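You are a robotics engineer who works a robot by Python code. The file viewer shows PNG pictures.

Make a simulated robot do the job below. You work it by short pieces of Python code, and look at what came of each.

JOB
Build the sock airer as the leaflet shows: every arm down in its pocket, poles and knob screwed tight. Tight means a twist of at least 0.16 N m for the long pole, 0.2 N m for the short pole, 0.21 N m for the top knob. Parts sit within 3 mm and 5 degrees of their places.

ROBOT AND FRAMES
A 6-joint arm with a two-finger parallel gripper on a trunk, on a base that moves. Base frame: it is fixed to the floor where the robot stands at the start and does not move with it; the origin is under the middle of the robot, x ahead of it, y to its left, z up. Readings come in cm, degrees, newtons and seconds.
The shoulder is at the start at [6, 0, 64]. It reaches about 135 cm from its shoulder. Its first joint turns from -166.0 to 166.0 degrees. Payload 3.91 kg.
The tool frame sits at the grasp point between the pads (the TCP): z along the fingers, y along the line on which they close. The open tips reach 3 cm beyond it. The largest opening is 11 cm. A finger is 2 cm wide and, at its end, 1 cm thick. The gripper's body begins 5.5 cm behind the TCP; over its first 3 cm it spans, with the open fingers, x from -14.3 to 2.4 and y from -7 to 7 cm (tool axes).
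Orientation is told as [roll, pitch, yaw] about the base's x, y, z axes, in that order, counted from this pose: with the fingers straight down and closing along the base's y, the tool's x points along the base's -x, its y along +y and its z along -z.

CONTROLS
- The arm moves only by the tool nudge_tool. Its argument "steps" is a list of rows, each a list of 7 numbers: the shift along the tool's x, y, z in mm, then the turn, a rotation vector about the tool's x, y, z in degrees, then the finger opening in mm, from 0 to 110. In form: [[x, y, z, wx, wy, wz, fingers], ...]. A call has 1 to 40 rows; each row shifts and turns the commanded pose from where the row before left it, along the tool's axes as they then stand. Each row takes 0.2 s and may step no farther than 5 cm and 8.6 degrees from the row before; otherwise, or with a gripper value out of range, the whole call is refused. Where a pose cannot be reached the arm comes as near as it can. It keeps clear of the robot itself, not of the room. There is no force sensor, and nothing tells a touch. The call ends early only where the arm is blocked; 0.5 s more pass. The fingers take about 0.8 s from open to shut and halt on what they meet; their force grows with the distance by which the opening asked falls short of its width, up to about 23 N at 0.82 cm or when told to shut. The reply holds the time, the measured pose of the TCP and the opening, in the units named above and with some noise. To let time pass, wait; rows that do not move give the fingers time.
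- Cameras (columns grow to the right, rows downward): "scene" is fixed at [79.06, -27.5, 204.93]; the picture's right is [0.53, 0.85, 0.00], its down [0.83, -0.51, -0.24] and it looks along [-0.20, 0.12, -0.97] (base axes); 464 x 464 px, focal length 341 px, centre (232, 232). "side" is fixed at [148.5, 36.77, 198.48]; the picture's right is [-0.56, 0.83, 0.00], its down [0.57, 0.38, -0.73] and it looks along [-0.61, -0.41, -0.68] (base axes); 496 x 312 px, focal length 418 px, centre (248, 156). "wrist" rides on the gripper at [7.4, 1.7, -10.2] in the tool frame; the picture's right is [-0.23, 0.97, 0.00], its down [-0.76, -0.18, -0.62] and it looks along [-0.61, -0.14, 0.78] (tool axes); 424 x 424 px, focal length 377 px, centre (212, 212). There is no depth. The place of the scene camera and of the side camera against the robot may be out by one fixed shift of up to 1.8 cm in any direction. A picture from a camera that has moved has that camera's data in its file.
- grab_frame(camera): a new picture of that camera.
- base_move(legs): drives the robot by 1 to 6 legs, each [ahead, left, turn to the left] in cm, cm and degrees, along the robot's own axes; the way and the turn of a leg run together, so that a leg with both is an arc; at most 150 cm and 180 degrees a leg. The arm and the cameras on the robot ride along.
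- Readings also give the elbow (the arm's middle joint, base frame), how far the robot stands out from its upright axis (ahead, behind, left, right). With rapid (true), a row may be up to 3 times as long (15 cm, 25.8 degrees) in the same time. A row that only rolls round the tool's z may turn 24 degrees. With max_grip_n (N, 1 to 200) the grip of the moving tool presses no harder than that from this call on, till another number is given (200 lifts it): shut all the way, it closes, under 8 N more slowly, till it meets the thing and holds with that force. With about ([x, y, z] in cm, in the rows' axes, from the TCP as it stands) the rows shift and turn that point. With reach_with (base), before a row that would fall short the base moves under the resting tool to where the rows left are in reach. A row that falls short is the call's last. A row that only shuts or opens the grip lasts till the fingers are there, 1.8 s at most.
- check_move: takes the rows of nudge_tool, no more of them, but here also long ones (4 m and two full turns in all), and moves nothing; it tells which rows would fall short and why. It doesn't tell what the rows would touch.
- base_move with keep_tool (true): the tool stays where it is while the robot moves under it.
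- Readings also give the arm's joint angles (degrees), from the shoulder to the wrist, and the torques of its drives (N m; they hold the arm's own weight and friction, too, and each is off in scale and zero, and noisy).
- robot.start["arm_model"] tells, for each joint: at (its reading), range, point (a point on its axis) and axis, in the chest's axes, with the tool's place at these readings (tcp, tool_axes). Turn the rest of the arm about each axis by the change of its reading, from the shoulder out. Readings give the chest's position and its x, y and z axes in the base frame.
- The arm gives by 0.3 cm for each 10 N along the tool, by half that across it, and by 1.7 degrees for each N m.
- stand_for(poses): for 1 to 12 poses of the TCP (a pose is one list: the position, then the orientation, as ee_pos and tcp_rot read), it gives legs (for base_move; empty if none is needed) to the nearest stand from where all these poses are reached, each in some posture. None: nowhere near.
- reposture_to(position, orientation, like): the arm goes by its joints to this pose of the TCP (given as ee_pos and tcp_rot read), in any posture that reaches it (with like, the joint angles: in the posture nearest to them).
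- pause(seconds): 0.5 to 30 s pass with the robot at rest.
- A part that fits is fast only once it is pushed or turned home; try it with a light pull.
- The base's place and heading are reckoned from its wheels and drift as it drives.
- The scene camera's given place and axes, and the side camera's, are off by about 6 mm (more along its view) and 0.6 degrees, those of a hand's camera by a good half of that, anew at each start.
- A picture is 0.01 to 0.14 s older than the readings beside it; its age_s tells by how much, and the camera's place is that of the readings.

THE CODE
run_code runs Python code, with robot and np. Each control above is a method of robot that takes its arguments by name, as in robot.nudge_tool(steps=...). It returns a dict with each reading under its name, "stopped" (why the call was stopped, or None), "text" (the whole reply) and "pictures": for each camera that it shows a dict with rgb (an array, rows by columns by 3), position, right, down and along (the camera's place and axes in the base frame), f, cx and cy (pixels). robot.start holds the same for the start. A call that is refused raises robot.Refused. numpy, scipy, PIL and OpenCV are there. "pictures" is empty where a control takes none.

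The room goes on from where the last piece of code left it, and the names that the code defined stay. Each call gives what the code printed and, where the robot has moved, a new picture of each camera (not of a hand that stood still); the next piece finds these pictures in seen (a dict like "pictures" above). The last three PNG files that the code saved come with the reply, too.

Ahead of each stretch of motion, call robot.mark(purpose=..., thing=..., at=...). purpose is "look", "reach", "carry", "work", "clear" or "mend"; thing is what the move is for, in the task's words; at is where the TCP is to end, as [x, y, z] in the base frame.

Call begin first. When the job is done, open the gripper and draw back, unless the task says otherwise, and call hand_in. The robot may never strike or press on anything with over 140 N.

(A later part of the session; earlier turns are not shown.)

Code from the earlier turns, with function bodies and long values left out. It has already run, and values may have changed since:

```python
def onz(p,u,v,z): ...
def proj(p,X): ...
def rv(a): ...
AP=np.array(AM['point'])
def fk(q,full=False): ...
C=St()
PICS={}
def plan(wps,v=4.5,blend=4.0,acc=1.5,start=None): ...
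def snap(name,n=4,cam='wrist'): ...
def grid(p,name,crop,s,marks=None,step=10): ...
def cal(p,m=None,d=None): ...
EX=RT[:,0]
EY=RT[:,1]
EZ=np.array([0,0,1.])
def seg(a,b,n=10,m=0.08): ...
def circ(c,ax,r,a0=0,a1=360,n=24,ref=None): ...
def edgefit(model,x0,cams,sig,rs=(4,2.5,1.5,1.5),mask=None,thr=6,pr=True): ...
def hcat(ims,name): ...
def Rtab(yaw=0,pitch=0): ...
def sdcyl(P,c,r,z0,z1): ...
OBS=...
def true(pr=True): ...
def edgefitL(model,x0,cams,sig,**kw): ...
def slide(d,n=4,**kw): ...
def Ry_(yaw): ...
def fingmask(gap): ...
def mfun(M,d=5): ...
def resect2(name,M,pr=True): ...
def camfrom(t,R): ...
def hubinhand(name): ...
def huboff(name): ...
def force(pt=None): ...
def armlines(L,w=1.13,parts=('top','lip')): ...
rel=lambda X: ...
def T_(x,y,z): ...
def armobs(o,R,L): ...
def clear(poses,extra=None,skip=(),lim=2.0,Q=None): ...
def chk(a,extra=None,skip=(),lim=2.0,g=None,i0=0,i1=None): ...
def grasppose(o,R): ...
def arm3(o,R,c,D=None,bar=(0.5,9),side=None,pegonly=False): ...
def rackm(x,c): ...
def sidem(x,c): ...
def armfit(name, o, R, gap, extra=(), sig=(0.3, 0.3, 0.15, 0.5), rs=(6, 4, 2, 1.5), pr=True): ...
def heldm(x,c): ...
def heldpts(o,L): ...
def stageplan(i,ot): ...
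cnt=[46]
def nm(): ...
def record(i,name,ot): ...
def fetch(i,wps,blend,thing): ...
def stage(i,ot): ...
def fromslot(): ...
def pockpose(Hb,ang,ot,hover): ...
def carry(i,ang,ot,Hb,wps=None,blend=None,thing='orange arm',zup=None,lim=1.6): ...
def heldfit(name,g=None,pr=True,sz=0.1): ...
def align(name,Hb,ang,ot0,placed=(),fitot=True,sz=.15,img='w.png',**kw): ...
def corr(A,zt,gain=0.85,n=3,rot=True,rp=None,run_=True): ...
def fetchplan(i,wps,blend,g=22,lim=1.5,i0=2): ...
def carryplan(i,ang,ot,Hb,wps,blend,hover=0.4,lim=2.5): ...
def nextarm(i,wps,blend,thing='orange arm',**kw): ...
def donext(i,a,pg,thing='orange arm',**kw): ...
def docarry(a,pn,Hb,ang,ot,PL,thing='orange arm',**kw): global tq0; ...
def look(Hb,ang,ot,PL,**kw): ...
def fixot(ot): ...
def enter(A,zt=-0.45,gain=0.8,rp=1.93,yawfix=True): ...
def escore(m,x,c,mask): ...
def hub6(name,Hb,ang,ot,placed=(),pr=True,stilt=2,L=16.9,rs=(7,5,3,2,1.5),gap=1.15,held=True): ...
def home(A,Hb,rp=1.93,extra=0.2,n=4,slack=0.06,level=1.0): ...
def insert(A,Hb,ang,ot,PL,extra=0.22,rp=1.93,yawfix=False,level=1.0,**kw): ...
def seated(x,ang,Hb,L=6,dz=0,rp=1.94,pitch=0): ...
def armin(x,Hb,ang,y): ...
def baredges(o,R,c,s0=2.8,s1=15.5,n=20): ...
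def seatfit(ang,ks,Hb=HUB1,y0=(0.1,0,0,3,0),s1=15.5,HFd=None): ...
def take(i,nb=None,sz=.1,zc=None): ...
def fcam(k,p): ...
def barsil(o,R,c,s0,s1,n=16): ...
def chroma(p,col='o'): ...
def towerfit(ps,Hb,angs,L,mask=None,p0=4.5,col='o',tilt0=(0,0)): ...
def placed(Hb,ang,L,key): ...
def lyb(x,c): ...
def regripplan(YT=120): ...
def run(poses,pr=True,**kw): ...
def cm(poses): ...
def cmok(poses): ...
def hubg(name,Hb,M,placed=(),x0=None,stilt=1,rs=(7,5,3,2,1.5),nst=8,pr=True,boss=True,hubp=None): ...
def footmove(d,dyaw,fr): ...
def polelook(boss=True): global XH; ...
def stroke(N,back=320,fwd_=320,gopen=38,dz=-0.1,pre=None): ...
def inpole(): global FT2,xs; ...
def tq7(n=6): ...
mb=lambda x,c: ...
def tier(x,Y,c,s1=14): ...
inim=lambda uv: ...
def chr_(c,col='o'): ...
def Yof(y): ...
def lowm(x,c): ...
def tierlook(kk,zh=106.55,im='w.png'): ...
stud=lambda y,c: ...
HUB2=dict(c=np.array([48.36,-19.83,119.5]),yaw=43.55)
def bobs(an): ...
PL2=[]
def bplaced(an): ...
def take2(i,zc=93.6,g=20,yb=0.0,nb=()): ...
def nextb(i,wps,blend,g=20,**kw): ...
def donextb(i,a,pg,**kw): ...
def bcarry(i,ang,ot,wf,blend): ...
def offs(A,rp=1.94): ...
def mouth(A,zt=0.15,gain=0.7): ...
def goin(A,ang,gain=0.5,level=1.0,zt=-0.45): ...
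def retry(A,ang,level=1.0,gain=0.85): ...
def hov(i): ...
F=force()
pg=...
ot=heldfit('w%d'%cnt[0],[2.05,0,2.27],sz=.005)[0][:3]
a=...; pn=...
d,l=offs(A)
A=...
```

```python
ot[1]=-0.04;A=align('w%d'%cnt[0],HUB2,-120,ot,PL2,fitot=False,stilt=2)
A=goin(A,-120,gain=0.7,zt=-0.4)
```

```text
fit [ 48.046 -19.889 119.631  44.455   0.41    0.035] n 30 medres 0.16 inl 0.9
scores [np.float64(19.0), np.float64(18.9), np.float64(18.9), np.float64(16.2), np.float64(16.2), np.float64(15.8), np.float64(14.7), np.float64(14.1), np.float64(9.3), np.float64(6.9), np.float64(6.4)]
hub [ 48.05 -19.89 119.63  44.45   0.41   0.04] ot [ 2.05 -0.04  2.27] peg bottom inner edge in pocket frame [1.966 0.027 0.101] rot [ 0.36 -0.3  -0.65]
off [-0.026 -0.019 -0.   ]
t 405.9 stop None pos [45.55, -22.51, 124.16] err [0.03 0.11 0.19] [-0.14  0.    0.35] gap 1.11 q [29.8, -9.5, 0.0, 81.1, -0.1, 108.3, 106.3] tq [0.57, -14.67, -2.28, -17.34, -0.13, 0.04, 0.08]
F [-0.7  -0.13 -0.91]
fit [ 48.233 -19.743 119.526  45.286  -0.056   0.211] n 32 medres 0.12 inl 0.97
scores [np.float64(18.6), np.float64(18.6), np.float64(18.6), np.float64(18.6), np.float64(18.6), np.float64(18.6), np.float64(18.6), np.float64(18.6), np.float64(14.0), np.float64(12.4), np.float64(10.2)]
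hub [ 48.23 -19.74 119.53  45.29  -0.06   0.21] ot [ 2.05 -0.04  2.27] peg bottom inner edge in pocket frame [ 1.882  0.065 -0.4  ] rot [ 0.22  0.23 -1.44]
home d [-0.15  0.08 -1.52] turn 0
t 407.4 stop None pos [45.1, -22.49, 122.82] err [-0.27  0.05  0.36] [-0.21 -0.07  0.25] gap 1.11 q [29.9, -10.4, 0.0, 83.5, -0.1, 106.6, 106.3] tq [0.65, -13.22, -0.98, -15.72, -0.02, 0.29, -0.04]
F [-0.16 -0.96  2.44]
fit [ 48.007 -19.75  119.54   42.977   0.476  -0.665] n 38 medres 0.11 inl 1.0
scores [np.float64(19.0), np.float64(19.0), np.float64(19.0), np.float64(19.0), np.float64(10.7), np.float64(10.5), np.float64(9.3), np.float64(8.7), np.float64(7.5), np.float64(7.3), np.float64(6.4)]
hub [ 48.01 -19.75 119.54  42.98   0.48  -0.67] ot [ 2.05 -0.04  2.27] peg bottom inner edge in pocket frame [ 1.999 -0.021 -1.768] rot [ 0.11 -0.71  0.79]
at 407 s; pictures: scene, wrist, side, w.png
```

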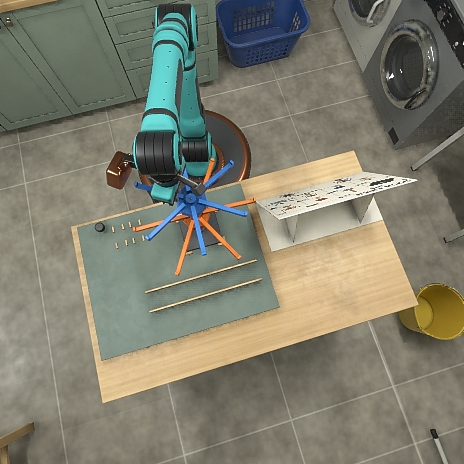

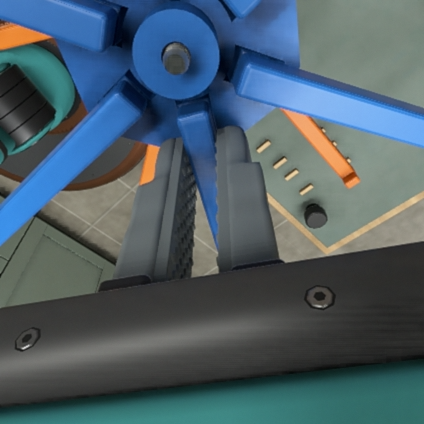

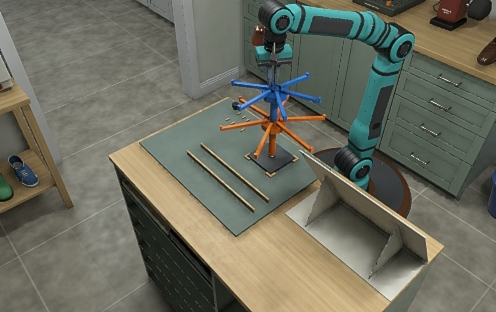

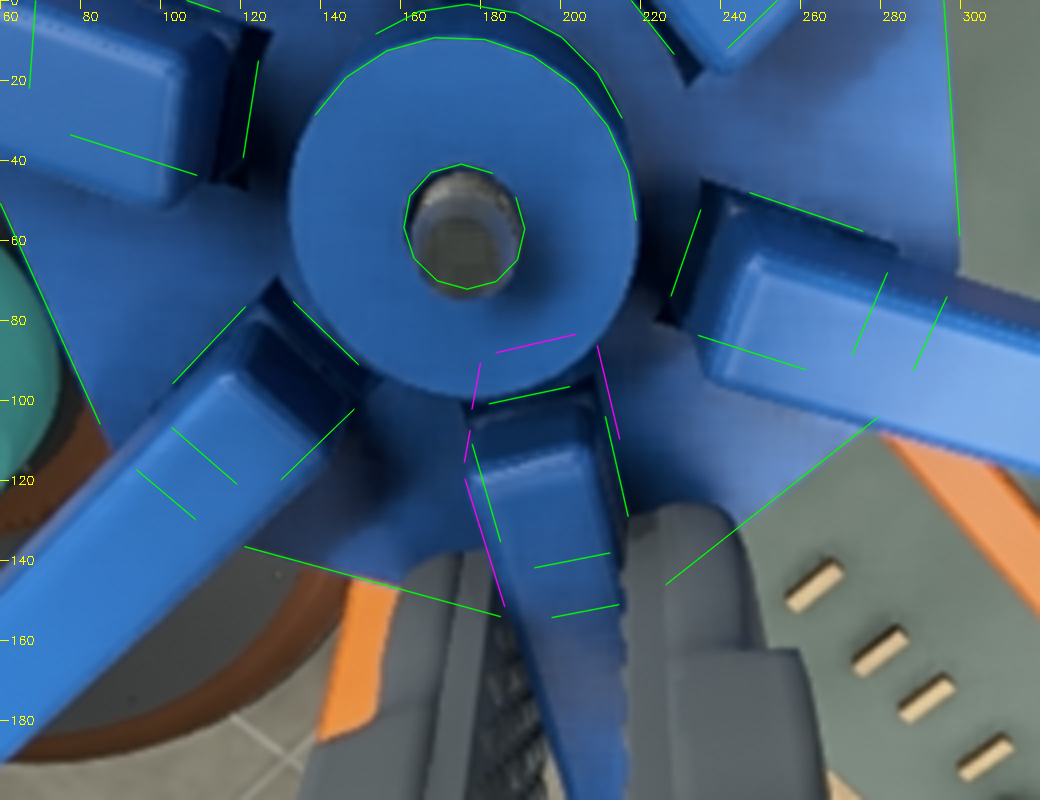

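```python
def br(p,g=0.5):
    q=dict(p);q['rgb']=255*(np.asarray(p['rgb'],float)/255)**g;return q
hcat([grid(br(PICS['w94']),None,(65,35,155,125),5,None,10),grid(br(PICS['w95']),None,(0,15,100,135),4,None,10),grid(br(PICS['w96']),None,(0,0,110,150),4,None,10),grid(br(PICS['w100']),None,(295,0,395,80),4,None,10)],'w.png')
print([(kk,rel(PICS[kk]['cmd'][0]).tolist()) for kk in('w94','w95','w96','w97','w98','w99','w100','w101')])
```

```text
[('w94', [-4.78, -27.87, 99.59]), ('w95', [-4.78, -27.54, 92.31]), ('w96', [-7.4, -28.35, 95.11]), ('w97', [-7.4, -28.35, 94.41]), ('w98', [-7.4, -28.35, 94.25]), ('w99', [-7.4, -28.35, 94.25]), ('w100', [-5.4, -27.8, 98.35]), ('w101', [-5.4, -27.8, 98.35])]
at 407 s; pictures: w.png
```

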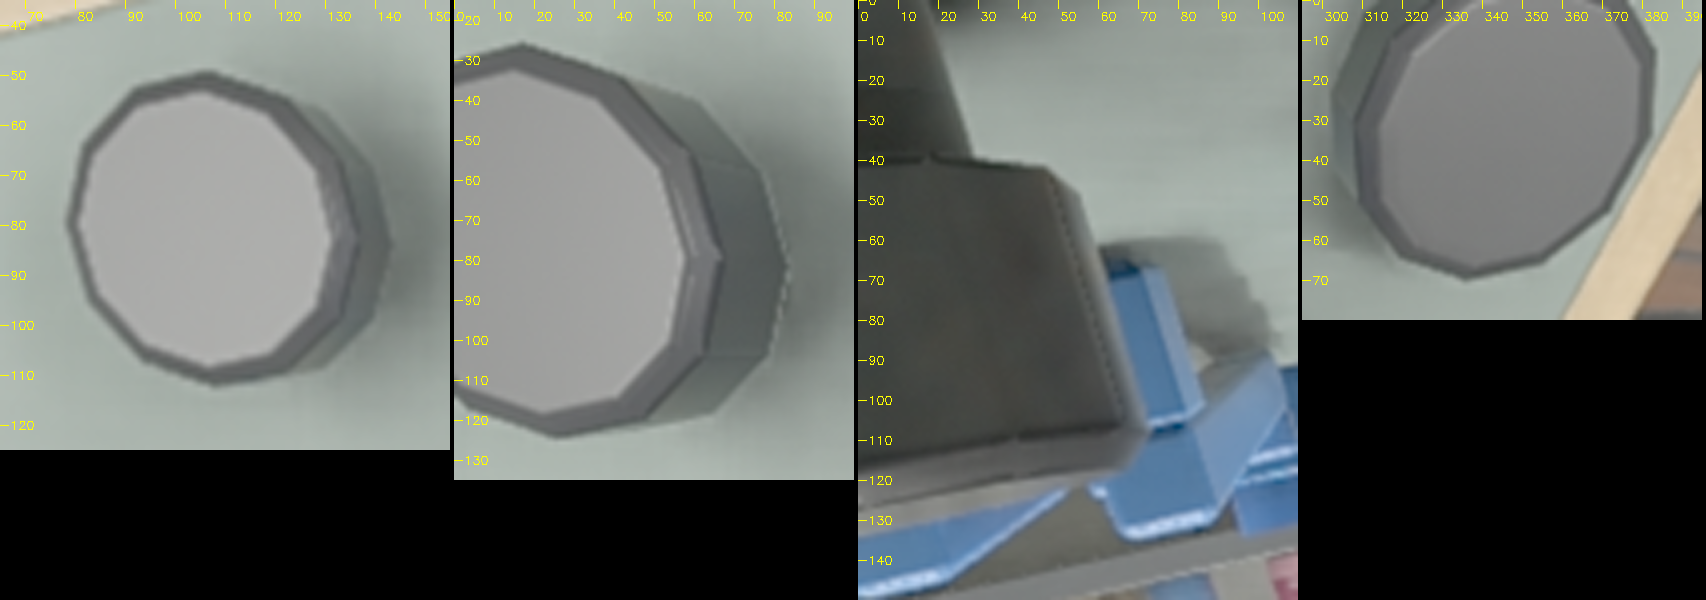

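```python
def ngon(o,r,yaw,c,which='all',n=4):
    out=[];v=c['position']-o
    for j in range(12):
        a0,a1=np.radians(yaw+30*j),np.radians(yaw+30*j+30);P0_=o+r*np.array([np.cos(a0),np.sin(a0),0]);P1_=o+r*np.array([np.cos(a1),np.sin(a1),0])
        if which=='all' or j in which: out.append(seg(P0_,P1_,n,0.2))
    return out
def facing(o,r,yaw,c,sg=1,th=0.15):
    v=c['position']-o;out=[]
    for j in range(12):
        am=np.radians(yaw+30*j+15);n_=np.array([np.cos(am),np.sin(am),0])
        if sg*(n_@v-r*0.966)/np.linalg.norm(v[:2])>th: out.append(j)
    return out
c94=cal(PICS['w94']);P_=np.array([onz(c94,u,v,91.45) for u,v in[(105,54),(80.5,79.5),(106.5,108.5),(131,83)]]);kc=P_.mean(0);print(kc,np.linalg.norm(P_-kc,axis=1),np.degrees(np.arctan2(*(P_-kc)[:,1::-1].T))%30)
ky=np.mean(np.degrees(np.arctan2(*(P_-kc)[:,1::-1].T))%30)
KC=[cal(PICS[kk]) for kk in('w94','w95','w100')]
for j,c_ in enumerate(KC): c_['j']=j;c_['f_']=facing(kc,1.7,ky,c_)
def km(y,c):
    o=y[:3]+(np.r_[y[8+2*(c['j']-1):10+2*(c['j']-1)],0] if c['j'] else 0)
    return ngon(o,y[4],y[3],c)+ngon(o-[0,0,y[6]],y[5],y[3],c)+ngon(o-[0,0,y[7]],y[5],y[3],c,c['f_'])
y=edgefit(km,np.r_[kc,ky,1.48,1.68,0.2,1.3,0,0,0,0],[dict(br(c_)) for c_ in KC],[.3,.3,.15,3,.1,.1,.1,.4,.15,.15,.15,.15],rs=(3,2,1.5,1.2),thr=3,mask=lambda uv,ci:inim(uv))
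KY=y.copy();c96=cal(PICS['w96']);c96['j']=0;c96['f_']=range(12)
hcat([grid(br(KC[0]),None,(65,35,155,125),5,[proj(KC[0],l) for l in km(y,KC[0])],10),grid(br(KC[1]),None,(0,15,100,135),4,[proj(KC[1],l) for l in km(y,KC[1])],10),grid(br(c96),None,(0,0,110,150),4,[proj(c96,l) for l in km(y,c96)]+[(proj(c96,circ(np.r_[y[:2],z_],EZ,1.1,0,360,30)),(255,0,255)) for z_ in (89.03,90.2)],10),grid(br(KC[2]),None,(295,0,395,80),4,[proj(KC[2],l) for l in km(y,KC[2])],10)],'w.png')
```

```text
[ 29.96245704 -49.16493242  91.45      ] [1.3458198  1.36429829 1.37339567 1.35830772] [29.56092957 28.37122673 29.79858669 29.52876545]
fit [ 30.089 -48.953  91.897  29.416   1.546   1.546   0.      1.389  -0.026
  -0.048   0.036  -0.164] n 256 medres 0.11 inl 0.86
at 407 s; pictures: w.png
```

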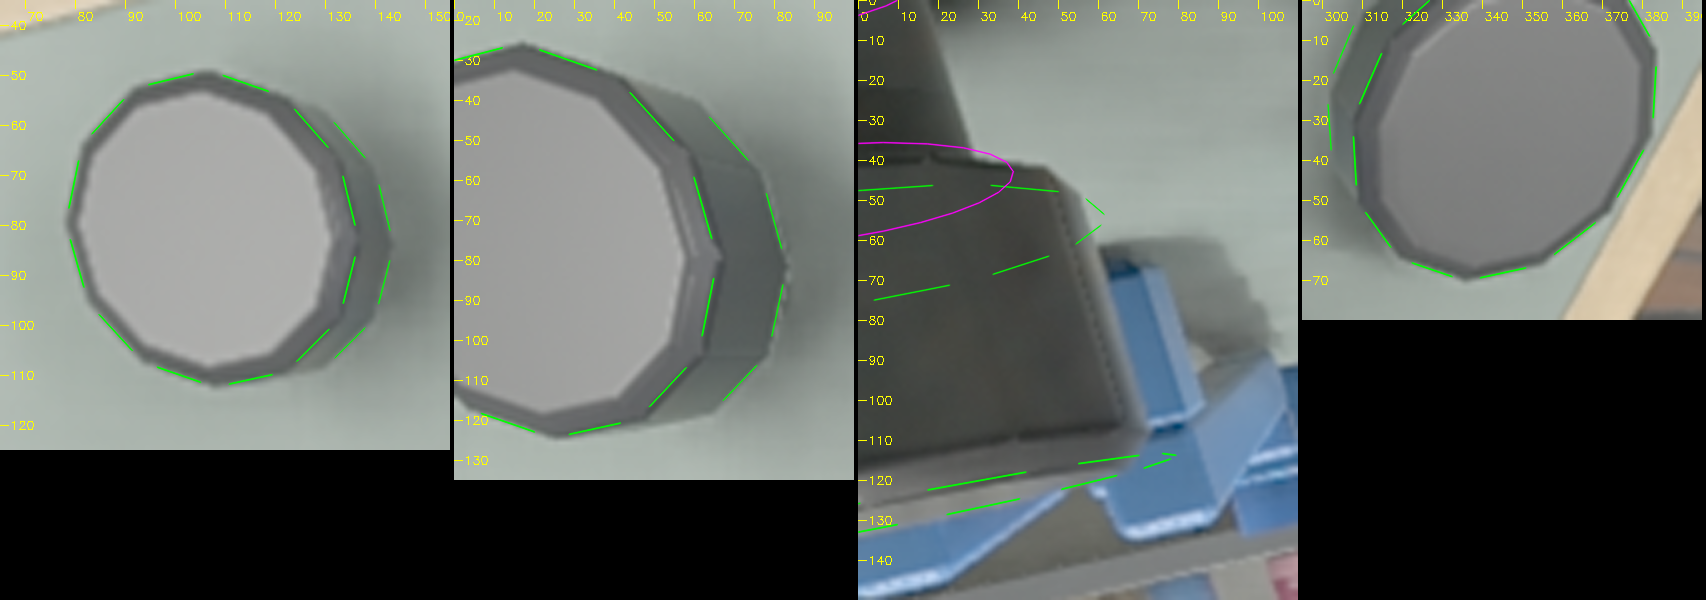

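```python
bplaced(-120)
OBS['knob']=lambda P:sdcyl(P,np.array([30.08,-49.0]),1.55,89.0,91.9)
Rg=Ry_(14.4);pgk=np.array([30.08,-49.0,92.85])
robot.mark(purpose='clear',thing='blue arm',at=(C.p+[0,0,4.4]).round(1).tolist())
p0=C.p.copy();run([(p0-[0,0,0.1],C.R,0),(p0-[0,0,0.1],C.R,22),(p0+[0,0,1.3],C.R,22),(p0+[0,0,3.2],C.R,22),(p0+[0,0,4.2],C.R,24)])
true();k=nm();snap(k,10);KS=k
x,m,c=hubg(k,HUB2,fingmask(2.45),PL2,stilt=1)
stud=lambda y,c:[circ([y[0],y[1],x[2]+y[3]],EZ,y[2],0,340,20)]
ys=edgefitL(stud,np.r_[x[:2],0.29,2.0],[c],[.1,.1,.02,.002],rs=(3,2,1.5,1.2),thr=0.5);print('stud-hub',ys[:2]-x[:2])
hcat([grid(c,None,(120,0,270,130),6,[proj(c,l) for l in m(x,c)]+[(proj(c,l),(255,0,255)) for l in stud(ys,c)],10),grid(br(PICS['w98']),None,(0,0,110,160),4,None,10)],'w.png')
```

```text
t 409.2 stop None pos [45.4, -22.48, 126.76] err [0.03 0.06 0.1 ] [-0.14  0.    0.25] gap 2.41 q [29.7, -8.7, 0.0, 77.5, -0.1, 111.0, 106.4] tq [1.04, -14.65, -1.2, -17.04, -0.09, 0.29, -0.01]
true [ 45.41 -22.42 126.74] true-cmd [0.04 0.12 0.09] [-0.   -0.13  0.15]
fit [ 48.243 -19.717 119.513  43.227   0.063  -0.046] n 50 medres 0.13 inl 0.94
scores [17.6 17.6 17.6 17.6 17.6 17.5 17.4 17.4 17.4]
fit [ 48.179 -19.781   0.319   2.   ] n 18 medres 0.24 inl 0.83
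stud-hub [-0.06384422 -0.06392298]
at 409 s; pictures: scene, wrist, side, w.png
```

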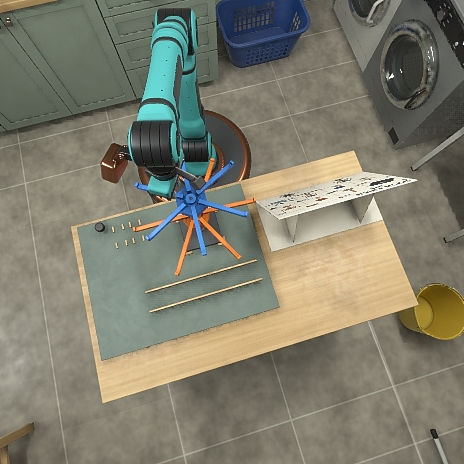

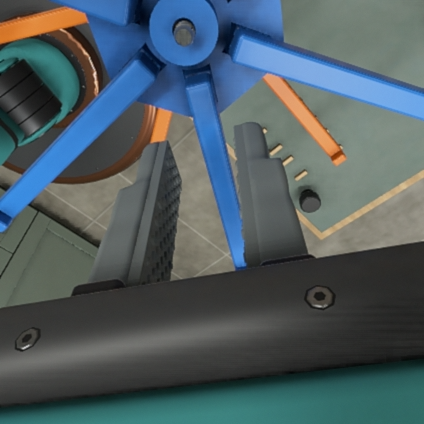

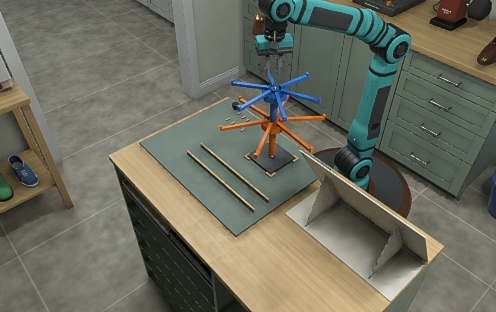

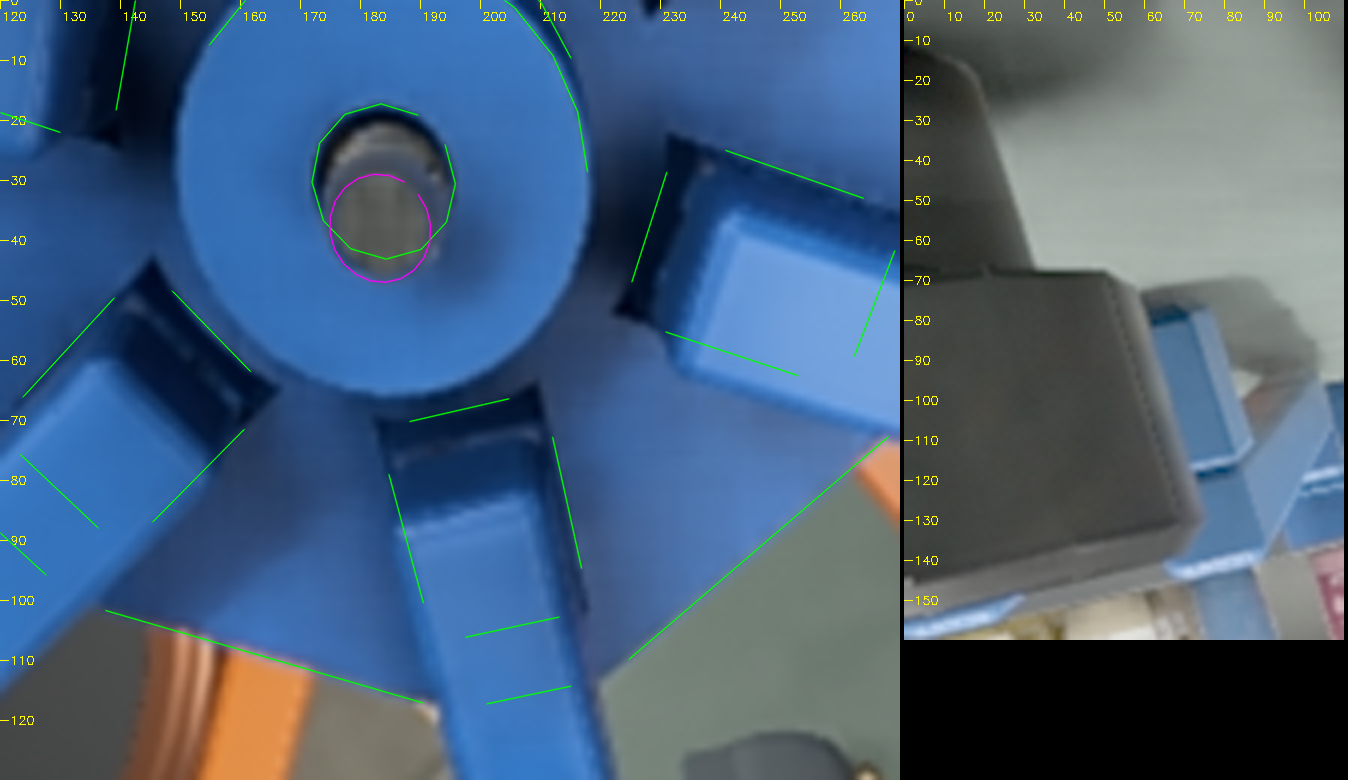

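```python
SH2=np.array([-0.05,-0.05])
a=chk(plan([(T_(-6.5,-22,126.3),Rtab(-52),40),(T_(-9.6,-33.3,113),Rtab(12),50),(pgk+[0,0,3.8],Rg,50)],v=4.6,acc=1.4,blend=[7,7]),lim=3.5)
print([rel(p).tolist() for p,R,g in a]);assert cmok(a)
robot.mark(purpose='reach',thing='top knob',at=pgk.round(1).tolist())
run(a);true();k=nm();snap(k,8);c=cal(PICS[k])
def knobm(y,c,top=True):
    o=np.asarray(y[:3]);R=rv([y[4],y[5],0]);c2=dict(position=c['position']);f_=c.get('f_') or facing(o,1.55,y[3],c)
    L=(ngon(np.zeros(3),KD[0],y[3],c2) if top else [])+ngon(-EZ*KD[2],KD[1],y[3],c2)+ngon(-EZ*KD[3],KD[1],y[3],c2,f_)
    return [l@R.T+o for l in L]
KD=np.array([1.35,1.55,0.2,1.58])
c['f_']=facing(np.r_[pgk[:2],91.85],1.55,29.4,c);cb=br(c)
y=edgefit(knobm,np.r_[pgk[:2],91.85,29.4,0,0],[cb],[.3,.3,.2,3,.01,.01],rs=(3,2,1.5,1.2),thr=3,mask=mfun(fingmask(5.0),3))
print('in tool',(c['R'].T@(y[:3]-c['t'])).round(2));grid(cb,'w.png',(140,70,270,200),8,[proj(c,l) for l in knobm(y,c)],10);
```

```text
sim 23 ok True min [ 30.7  -8.3   0.   75.   -0.   78.6 -78.2] max [ 63.8  -3.8   0.  105.8  -0.  110.9 103.4] end [ 63.8  -4.3   0.  105.8  -0.   78.6 -78.2] maxstep 10.599999999999994
clear {('fing', 'b180'): (3.43, 0), ('fing', 'b-60'): (3.32, 0), ('fing', 'b-120'): (3.1, 0), ('box', 'o-90'): (2.87, 22), ('fing', 'knob'): (2.0, 22)}
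[[-2.19, -4.0, 126.64], [-2.5, -5.29, 126.62], [-2.96, -7.22, 126.58], [-3.47, -9.34, 126.54], [-3.98, -11.46, 126.5], [-4.48, -13.57, 126.46], [-4.99, -15.69, 126.42], [-5.5, -17.8, 126.38], [-5.99, -19.88, 126.25], [-6.46, -21.74, 125.65], [-6.88, -23.37, 124.56], [-7.27, -24.8, 123.0], [-7.65, -26.19, 121.37], [-8.03, -27.58, 119.73], [-8.41, -28.97, 118.1], [-8.79, -30.36, 116.46], [-9.16, -31.7, 114.73], [-9.45, -32.63, 112.24], [-9.65, -33.08, 108.89], [-9.75, -33.09, 104.7], [-9.83, -32.99, 100.67], [-9.88, -32.92, 97.99], [-9.91, -32.89, 96.65]]
t 414.4 stop None pos [30.09, -48.91, 96.99] err [0.01 0.09 0.34] [0.29 0.08 0.3 ] gap 5.07 q [63.9, -4.6, 0.0, 105.5, 0.1, 79.3, -78.6] tq [0.15, -21.97, -1.52, -19.12, 0.16, 0.17, 0.13]
true [ 29.99 -48.91  96.92] true-cmd [-0.09  0.09  0.27] [0.33 0.16 0.25]
fit [ 29.864 -48.92   92.021  29.733  -0.     -0.   ] n 94 medres 0.25 inl 0.81
in tool [ 0.11 -0.01  4.9 ]
at 414 s; pictures: scene, wrist, side, w.png
```

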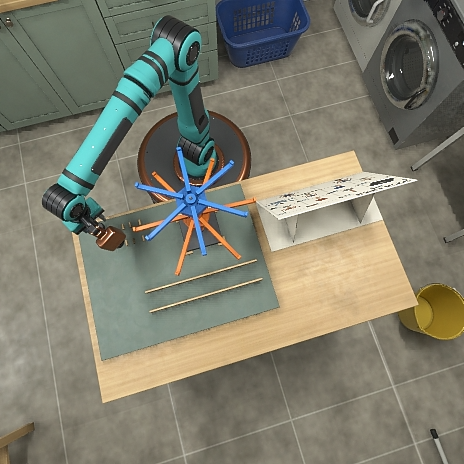

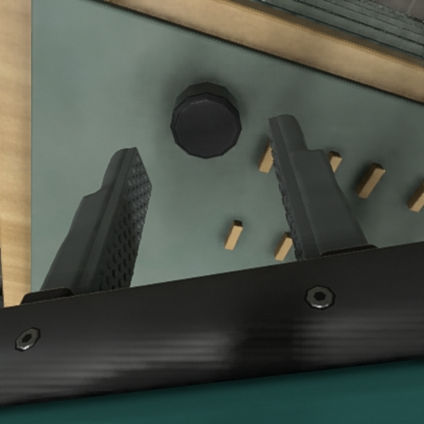

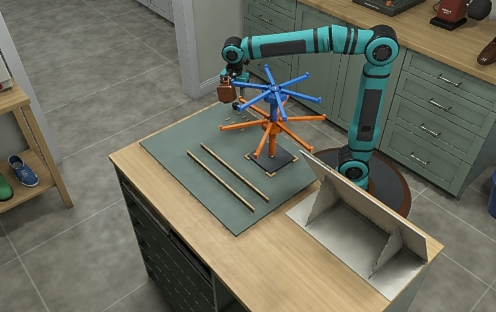

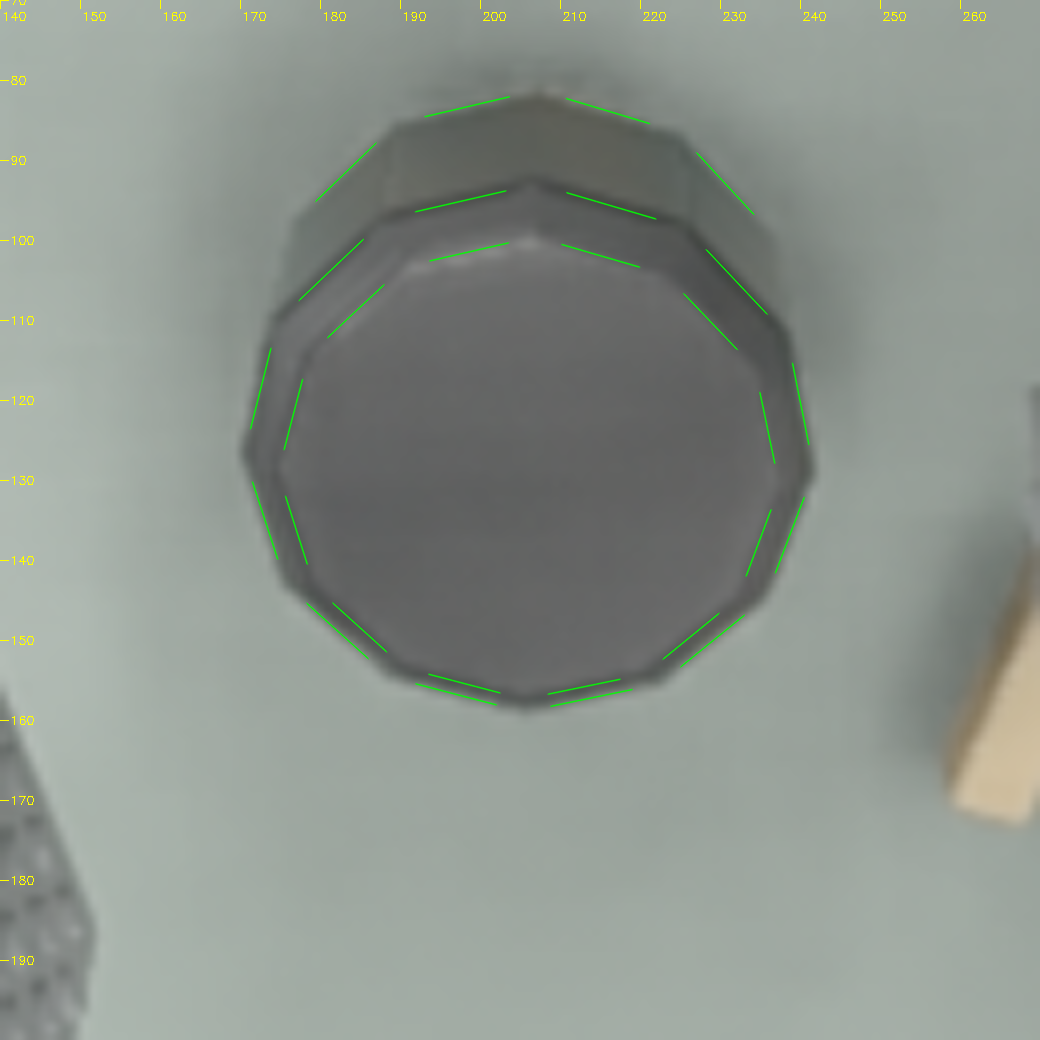

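```python
KH0=k;p1=np.r_[C.p[:2]+(c['R']@[0.03,0,0])[:2],92.85]
a=chk(plan([(p1+[0,0,1.5],C.R,47),(p1,C.R,46)],v=2,acc=1,blend=0.7),lim=1.2)
run(a+[(p1,C.R,0)]);true();k=nm();snap(k,10);KG=k;c=cal(PICS[k]);c['f_']=facing(y[:3],1.55,y[3],c);cb=br(c)
y2=edgefit(knobm,y,[cb],[.3,.3,.3,3,.01,.01],rs=(5,3,2,1.5,1.2),thr=3,mask=mfun(fingmask(3.0),3))
print('in tool',(c['R'].T@(y2[:3]-c['t'])).round(2));grid(cb,'w.png',(130,90,280,240),7,[proj(c,l) for l in knobm(y2,c)],10);
```

```text
sim 3 ok True min [ 63.8  -4.2   0.  106.6   0.   74.6 -78.2] max [ 63.8  -3.8   0.  109.2   0.   77.6 -78.2] end [ 63.8  -3.8   0.  109.2   0.   74.6 -78.2] maxstep 2.0
clear {('fing', 'knob'): (0.77, 2), ('fing', 'table'): (0.82, 2), ('fing', 'chock'): (1.19, 2)}
t 416.3 stop None pos [30.06, -49.0, 93.04] err [0.01 0.01 0.19] [-0.03  0.1   0.2 ] gap 3.02 q [64.0, -4.2, 0.0, 109.4, -0.1, 74.7, -78.6] tq [-0.34, -21.14, -0.61, -18.73, 0.13, 0.14, 0.0]
true [ 29.94 -49.09  92.9 ] true-cmd [-0.12 -0.08  0.05] [-0.04  0.16  0.19]
fit [ 29.807 -49.051  92.063  30.485  -0.      0.   ] n 52 medres 0.29 inl 0.67
in tool [0.11 0.07 0.84]
at 416 s; pictures: scene, wrist, side, w.png
```

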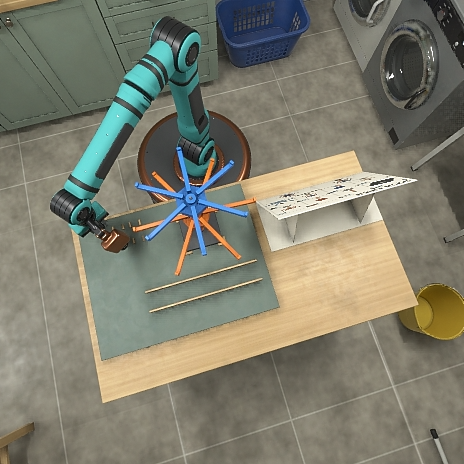

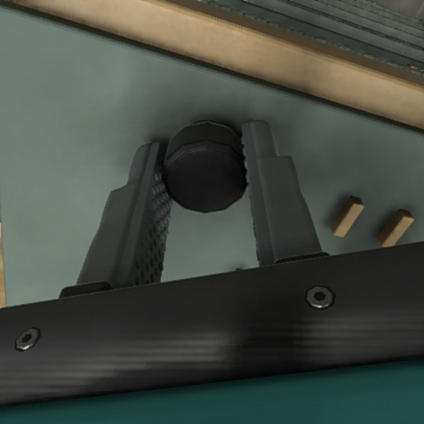

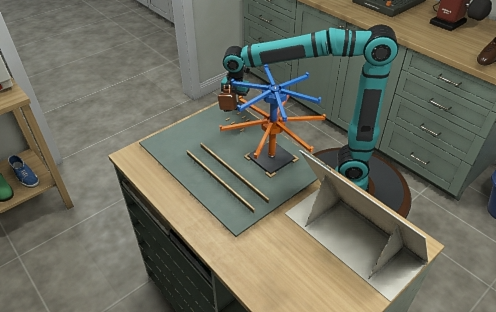

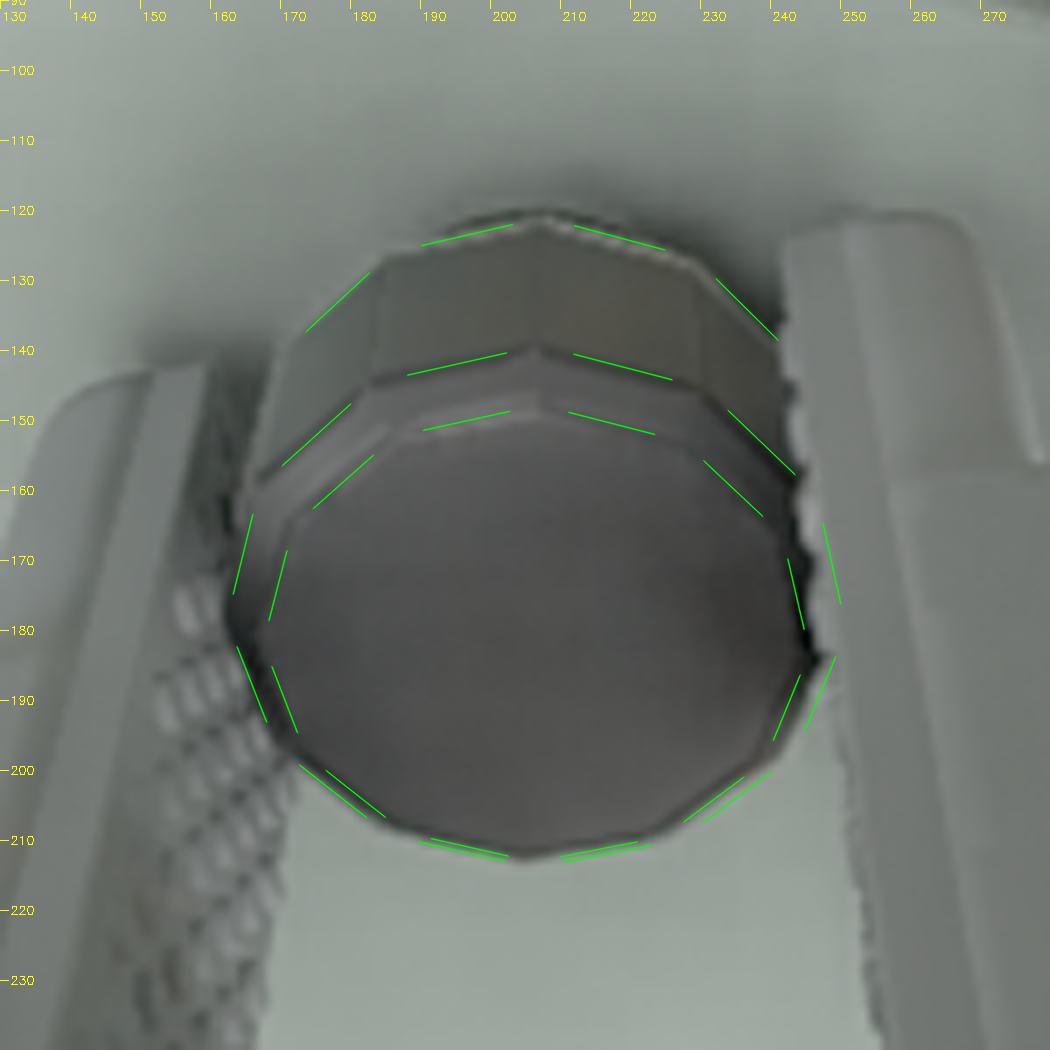

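```python
def knobsil(y,c):
    o=np.asarray(y[:3]);c2=dict(position=c['position']);out=[]
    out+=ngon(o-EZ*0.2,1.6,y[3],c2,c['b_']);out+=ngon(o-EZ*y[4],1.6,y[3],c2,c['f_']);return out
res=[]
for kk,yy,g_ in((KH0,y,5.0),(KG,y2,3.0)):
    c=cal(PICS[kk]);c['f_']=facing(yy[:3],1.6,29.6,c,1,0.3);c['b_']=facing(yy[:3],1.6,29.6,c,-1,0.25)
    y0=np.r_[yy[:2]+(c['R']@[-0.2,-0.05,0])[:2],91.65,29.6,1.6]
    y3=edgefitL(knobsil,y0,[c],[.3,.3,.3,2,.2],rs=(4,3,2,1.5,1.2),thr=0.5,mask=mfun(fingmask(g_),2));res.append((y3,c));print('in tool',(c['R'].T@(y3[:3]-c['t'])).round(2))
hcat([grid(br(c),None,cr_,6,[proj(c,l) for l in knobsil(y3,c)],10) for (y3,c),cr_ in zip(res,[(150,70,260,180),(150,105,260,225)])],'w.png')
```

```text
fit [ 29.965 -48.922  91.801  29.877   1.492] n 40 medres 0.09 inl 1.0
in tool [ 0.02 -0.03  5.12]
fit [ 30.077 -49.082  91.642  28.871   1.617] n 28 medres 0.16 inl 0.89
in tool [-0.14 -0.03  1.26]
at 416 s; pictures: w.png
```

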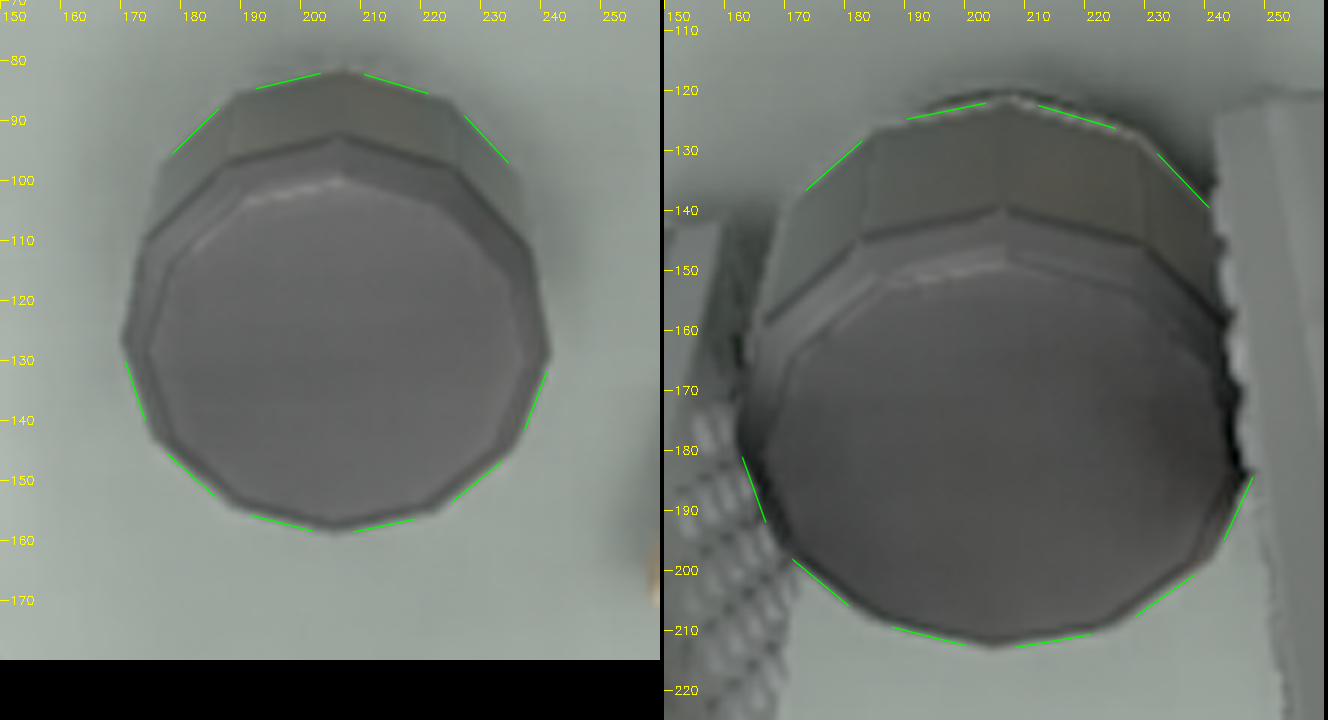

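```python
import inspect
import dis
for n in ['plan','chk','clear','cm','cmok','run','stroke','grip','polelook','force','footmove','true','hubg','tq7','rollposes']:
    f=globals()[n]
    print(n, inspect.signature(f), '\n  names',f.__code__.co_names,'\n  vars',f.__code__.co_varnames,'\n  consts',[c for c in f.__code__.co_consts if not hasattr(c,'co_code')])
for k,v in OBS.items():
    try: print(k, type(v), np.round(np.array(v,dtype=float),1).shape if not isinstance(v,(tuple,dict)) else v)
    except Exception as e: print(k,type(v))
print(C.R.round(3), C.r.keys())
print(C.r['text'][:1500] if 'text' in C.r else '')
```

```text
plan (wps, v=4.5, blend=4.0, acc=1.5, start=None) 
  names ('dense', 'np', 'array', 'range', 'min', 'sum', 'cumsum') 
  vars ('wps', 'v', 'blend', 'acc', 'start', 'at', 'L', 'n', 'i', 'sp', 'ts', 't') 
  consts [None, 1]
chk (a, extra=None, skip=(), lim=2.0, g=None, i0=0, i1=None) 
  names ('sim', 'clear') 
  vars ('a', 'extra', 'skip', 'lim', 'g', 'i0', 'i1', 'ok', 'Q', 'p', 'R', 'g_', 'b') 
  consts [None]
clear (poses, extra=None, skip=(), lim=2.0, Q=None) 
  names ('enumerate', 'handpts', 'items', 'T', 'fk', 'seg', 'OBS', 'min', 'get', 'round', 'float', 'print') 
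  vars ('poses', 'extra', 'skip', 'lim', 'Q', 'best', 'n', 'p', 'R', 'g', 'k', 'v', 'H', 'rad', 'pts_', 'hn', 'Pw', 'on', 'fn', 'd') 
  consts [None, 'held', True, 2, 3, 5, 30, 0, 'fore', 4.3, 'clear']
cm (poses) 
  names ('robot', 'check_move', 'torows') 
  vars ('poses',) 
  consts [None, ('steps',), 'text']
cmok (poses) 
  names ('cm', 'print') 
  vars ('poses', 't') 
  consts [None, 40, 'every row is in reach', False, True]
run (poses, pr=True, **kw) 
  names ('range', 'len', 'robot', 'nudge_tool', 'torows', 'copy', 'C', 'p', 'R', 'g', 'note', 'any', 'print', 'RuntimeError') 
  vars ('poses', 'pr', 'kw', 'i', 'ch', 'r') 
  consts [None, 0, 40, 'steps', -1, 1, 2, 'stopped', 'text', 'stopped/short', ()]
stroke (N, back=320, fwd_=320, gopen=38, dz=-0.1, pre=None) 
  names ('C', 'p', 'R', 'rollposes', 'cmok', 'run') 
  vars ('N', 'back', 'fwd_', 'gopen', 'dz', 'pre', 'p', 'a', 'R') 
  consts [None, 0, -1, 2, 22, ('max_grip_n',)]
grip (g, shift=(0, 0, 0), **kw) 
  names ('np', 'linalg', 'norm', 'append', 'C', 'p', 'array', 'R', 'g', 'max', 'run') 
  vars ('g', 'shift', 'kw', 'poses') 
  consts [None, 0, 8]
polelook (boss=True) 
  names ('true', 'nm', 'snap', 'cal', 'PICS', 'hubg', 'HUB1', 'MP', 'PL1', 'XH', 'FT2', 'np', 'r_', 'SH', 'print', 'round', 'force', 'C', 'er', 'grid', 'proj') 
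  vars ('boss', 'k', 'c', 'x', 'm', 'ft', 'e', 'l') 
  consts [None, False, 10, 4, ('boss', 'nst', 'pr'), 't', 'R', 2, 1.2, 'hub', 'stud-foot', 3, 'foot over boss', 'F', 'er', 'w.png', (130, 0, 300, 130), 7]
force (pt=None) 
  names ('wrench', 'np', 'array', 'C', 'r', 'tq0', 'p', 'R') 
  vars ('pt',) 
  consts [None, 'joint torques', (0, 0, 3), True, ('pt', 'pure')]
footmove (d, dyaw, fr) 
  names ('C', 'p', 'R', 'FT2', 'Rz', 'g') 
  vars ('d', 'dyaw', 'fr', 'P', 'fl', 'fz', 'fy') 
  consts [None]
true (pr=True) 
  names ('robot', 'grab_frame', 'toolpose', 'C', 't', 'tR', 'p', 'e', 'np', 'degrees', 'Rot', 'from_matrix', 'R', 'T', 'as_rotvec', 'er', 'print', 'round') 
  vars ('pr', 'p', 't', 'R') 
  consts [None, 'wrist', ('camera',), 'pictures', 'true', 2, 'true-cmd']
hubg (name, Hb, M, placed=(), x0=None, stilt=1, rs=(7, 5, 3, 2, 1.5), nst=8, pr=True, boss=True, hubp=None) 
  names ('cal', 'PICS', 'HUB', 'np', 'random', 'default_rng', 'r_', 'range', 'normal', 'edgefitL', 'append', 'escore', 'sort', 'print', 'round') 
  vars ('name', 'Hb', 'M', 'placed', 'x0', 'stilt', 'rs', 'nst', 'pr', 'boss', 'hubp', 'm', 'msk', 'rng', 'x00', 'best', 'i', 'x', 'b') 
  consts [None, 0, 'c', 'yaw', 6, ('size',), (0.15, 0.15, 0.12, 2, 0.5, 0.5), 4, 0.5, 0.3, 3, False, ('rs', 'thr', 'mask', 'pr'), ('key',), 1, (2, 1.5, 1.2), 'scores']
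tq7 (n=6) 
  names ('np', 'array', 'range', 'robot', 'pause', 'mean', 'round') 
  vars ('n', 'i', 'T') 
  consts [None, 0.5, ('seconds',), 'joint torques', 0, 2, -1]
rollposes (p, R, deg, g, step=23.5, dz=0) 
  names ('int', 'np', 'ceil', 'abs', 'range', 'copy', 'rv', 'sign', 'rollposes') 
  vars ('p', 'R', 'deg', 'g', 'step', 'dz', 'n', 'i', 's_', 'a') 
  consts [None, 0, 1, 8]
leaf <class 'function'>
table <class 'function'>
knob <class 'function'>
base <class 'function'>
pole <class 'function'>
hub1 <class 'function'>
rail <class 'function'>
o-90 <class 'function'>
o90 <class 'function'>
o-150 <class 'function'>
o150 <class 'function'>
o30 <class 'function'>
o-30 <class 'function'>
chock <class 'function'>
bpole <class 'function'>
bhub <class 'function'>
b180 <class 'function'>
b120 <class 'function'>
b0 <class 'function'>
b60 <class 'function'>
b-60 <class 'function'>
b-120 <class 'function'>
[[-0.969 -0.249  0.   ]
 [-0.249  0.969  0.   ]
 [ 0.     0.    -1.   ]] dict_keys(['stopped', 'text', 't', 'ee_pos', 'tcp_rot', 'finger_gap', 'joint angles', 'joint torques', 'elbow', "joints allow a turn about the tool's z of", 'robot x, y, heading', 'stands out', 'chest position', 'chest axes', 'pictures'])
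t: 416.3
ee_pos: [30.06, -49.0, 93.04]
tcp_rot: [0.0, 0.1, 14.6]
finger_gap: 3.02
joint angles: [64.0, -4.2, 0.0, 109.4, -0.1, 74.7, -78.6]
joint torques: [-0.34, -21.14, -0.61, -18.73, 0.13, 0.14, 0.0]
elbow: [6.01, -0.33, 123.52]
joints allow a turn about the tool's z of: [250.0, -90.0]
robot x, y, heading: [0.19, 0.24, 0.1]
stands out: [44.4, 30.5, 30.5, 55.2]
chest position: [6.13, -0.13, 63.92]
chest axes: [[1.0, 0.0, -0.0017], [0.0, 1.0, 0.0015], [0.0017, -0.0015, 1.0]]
at 416 s; pictures: none, as the robot has not moved
```

```python
OBK=OBS.pop('knob')
AX=np.array([48.35,-19.82])
KN=np.array([[r*np.cos(a)-0.1,r*np.sin(a),z] for r,z in ((1.6,1.2),(1.6,2.75),(1.0,3.95)) for a in np.arange(8)*np.pi/4])
YK=115.
Rk=Ry_(YK)
FT2=np.array([-0.1,-0.03,3.93])
pk=np.r_[AX,126.3]-Rk@np.r_[FT2[:2],0]
wps=[(np.array([30.05,-49.0,99.]),C.R,0),(np.array([34.5,-41.5,126.0]),Ry_(55),0),(np.r_[pk[:2]+np.array([-1.5,-2.5]),127.2],Ry_(108),0),(pk,Rk,0)]
a=plan(wps)
print(len(a)); 
for p,R,g in a: print(p.round(1),round(np.degrees(np.arctan2(-R[1,0],-R[0,0])),1),g)
chk(a,extra=KN,g=30,lim=4)
print(cmok(a))
```

```text
18
[ 30.1 -49.   94.3] 14.4 0.0
[ 30.1 -49.   97.1] 14.6 0.0
[ 30.4 -48.4 101.2] 17.8 0.0
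[ 31.1 -47.2 105.3] 23.9 0.0
[ 31.8 -46.1 109.4] 30.0 0.0
[ 32.4 -45.  113.4] 36.1 0.0
[ 33.1 -43.9 117.5] 42.2 0.0
[ 33.8 -42.7 121.5] 48.2 0.0
[ 34.6 -41.3 124.8] 54.6 0.0
[ 36.1 -39.1 126.2] 61.8 0.0
[ 37.9 -36.3 126.3] 69.4 0.0
[ 39.6 -33.6 126.5] 77.0 0.0
[ 41.4 -30.9 126.7] 84.6 0.0
[ 43.2 -28.1 126.8] 92.2 0.0
[ 45.  -25.4 127. ] 99.8 0.0
[ 46.7 -22.6 127.1] 107.4 0.0
[ 47.8 -20.8 126.6] 112.5 0.0
[ 48.4 -19.9 126.3] 115.0 0.0
Traceback (most recent call last):
  File "code5", line 45, in sim
    q,ok=ik(p,R,q);Q.append(q);allok&=ok
         ~~^^^^^^^
  File "code4", line 28, in ik
    s=least_squares(f,np.array(qs)[IDX]);q=np.zeros(7);q[IDX]=s.x
  File "code4", line 26, in f
    q=np.zeros(7);q[IDX]=x;pp,RR=fk(q)
                                 ~~^^^
  File "code4", line 16, in fk
    pts.append(R@AP[i]+t);axs.append(R@AX[i])
                                     ~^~~~~~
ValueError: matmul: Input operand 1 does not have enough dimensions (has 0, gufunc core with signature (n?,k),(k,m?)->(n?,m?) requires 1)
at 416 s; pictures: none, as the robot has not moved
```

```python
AXC=np.array([48.35,-19.82])
am=robot.start['arm_model']; print(am); print(AP); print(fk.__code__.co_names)
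```

```text
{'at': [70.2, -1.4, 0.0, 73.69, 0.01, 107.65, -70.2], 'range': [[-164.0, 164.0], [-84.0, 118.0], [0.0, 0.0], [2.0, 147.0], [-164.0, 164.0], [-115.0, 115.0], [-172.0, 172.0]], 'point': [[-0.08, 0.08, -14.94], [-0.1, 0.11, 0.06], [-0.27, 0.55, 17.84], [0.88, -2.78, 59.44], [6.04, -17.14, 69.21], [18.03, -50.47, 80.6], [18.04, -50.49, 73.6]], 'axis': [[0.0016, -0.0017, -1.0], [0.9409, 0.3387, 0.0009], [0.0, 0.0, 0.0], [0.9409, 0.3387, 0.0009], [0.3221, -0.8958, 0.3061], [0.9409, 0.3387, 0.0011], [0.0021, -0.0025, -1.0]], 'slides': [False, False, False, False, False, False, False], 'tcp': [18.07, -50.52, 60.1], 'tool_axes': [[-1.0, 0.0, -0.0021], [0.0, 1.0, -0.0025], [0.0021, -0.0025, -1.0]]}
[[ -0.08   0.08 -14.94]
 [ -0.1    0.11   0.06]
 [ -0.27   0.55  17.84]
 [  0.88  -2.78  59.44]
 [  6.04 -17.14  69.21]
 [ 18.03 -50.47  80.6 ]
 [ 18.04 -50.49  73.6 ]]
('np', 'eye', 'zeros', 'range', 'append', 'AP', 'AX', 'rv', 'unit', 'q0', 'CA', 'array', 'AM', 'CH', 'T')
at 416 s; pictures: none, as the robot has not moved
```

```python
AX=np.array(am['axis'])
pp,RR=fk(np.array(C.r['joint angles']))
print(pp,C.r['ee_pos']); print(RR.round(3))
chk(a,extra=KN,g=30,lim=4)
print(cmok(a))
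```

```text
[ 29.72042398 -48.77597505  93.06126498] [30.06, -49.0, 93.04]
[[-0.968 -0.252 -0.001]
 [-0.252  0.968 -0.002]
 [ 0.001 -0.002 -1.   ]]
sim 18 ok True min [  25.2   -7.1    0.    74.7   -0.    76.1 -140.2] max [ 63.8  -4.    0.  107.9  -0.  111.3 -78.2] end [  25.2   -7.1    0.    76.7   -0.   110.4 -140.2] maxstep 5.1000000000000085
clear {('box', 'o-90'): (1.59, 2), ('fing', 'table'): (2.24, 0), ('fing', 'chock'): (1.88, 0), ('held', 'table'): (1.29, 0), ('held', 'chock'): (2.43, 0), ('box', 'b-120'): (3.38, 6), ('fing', 'b-120'): (2.59, 17), ('held', 'b-120'): (1.97, 16), ('fing', 'b-60'): (2.76, 17), ('held', 'bhub'): (1.65, 17), ('held', 'b-60'): (1.98, 17), ('fing', 'bpole'): (2.1, 17), ('fing', 'bhub'): (2.6, 17), ('fing', 'b0'): (2.6, 17), ('held', 'bpole'): (1.02, 17), ('held', 'b180'): (1.98, 17), ('held', 'b0'): (1.96, 17), ('fing', 'b180'): (2.59, 17), ('fing', 'b120'): (2.85, 17), ('fing', 'b60'): (2.59, 17), ('held', 'b120'): (1.98, 17), ('held', 'b60'): (1.99, 17)}
True
at 416 s; pictures: scene, wrist, side
```

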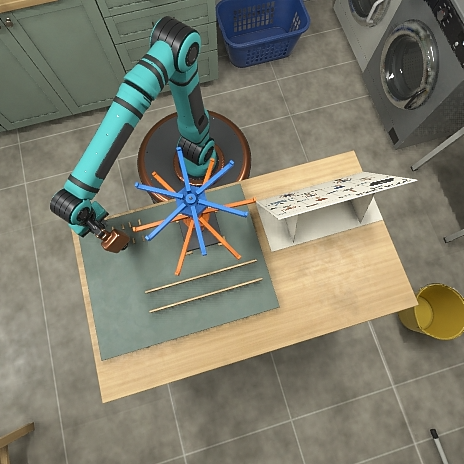

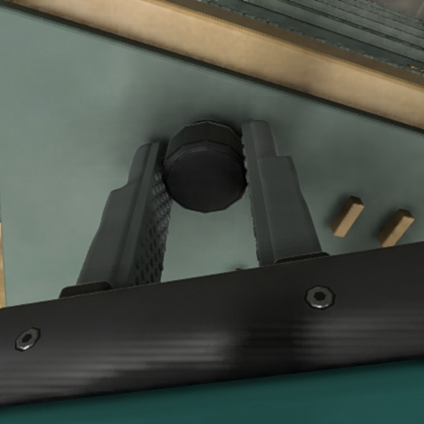

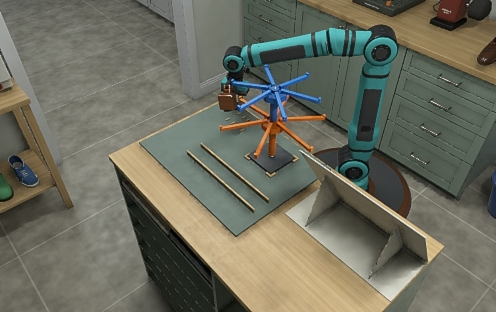

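```python
wps=[(np.array([29.6,-50.2,97.]),C.R,0),(np.array([29.6,-50.0,105.]),Ry_(17),0),(np.array([33.2,-43.5,126.0]),Ry_(53),0),(np.r_[pk[:2]+np.array([-1.5,-2.5]),127.2],Ry_(108),0),(pk,Rk,0)]
a=plan(wps)
print(len(a),a[0][0].round(2),a[1][0].round(2))
chk(a,extra=KN,g=30,lim=4,i1=len(a)-3)
print(cmok(a))
```

```text
18 [ 29.9  -49.4   94.23] [ 29.66 -50.04  97.02]
sim 18 ok True min [  25.2   -7.1    0.    74.1   -0.    76.  -140.2] max [ 64.7  -3.5   0.  107.7  -0.  111.3 -78.6] end [  25.2   -7.1    0.    76.7   -0.   110.4 -140.2] maxstep 5.799999999999997
clear {('box', 'o-90'): (3.28, 0), ('fing', 'table'): (2.2, 0), ('fing', 'chock'): (2.05, 0), ('held', 'table'): (1.25, 0), ('held', 'chock'): (2.78, 0), ('fing', 'b-120'): (3.42, 12), ('held', 'b-120'): (2.67, 14), ('fing', 'b-60'): (3.79, 14), ('held', 'bhub'): (3.89, 14)}
True
at 416 s; pictures: scene, wrist, side
```

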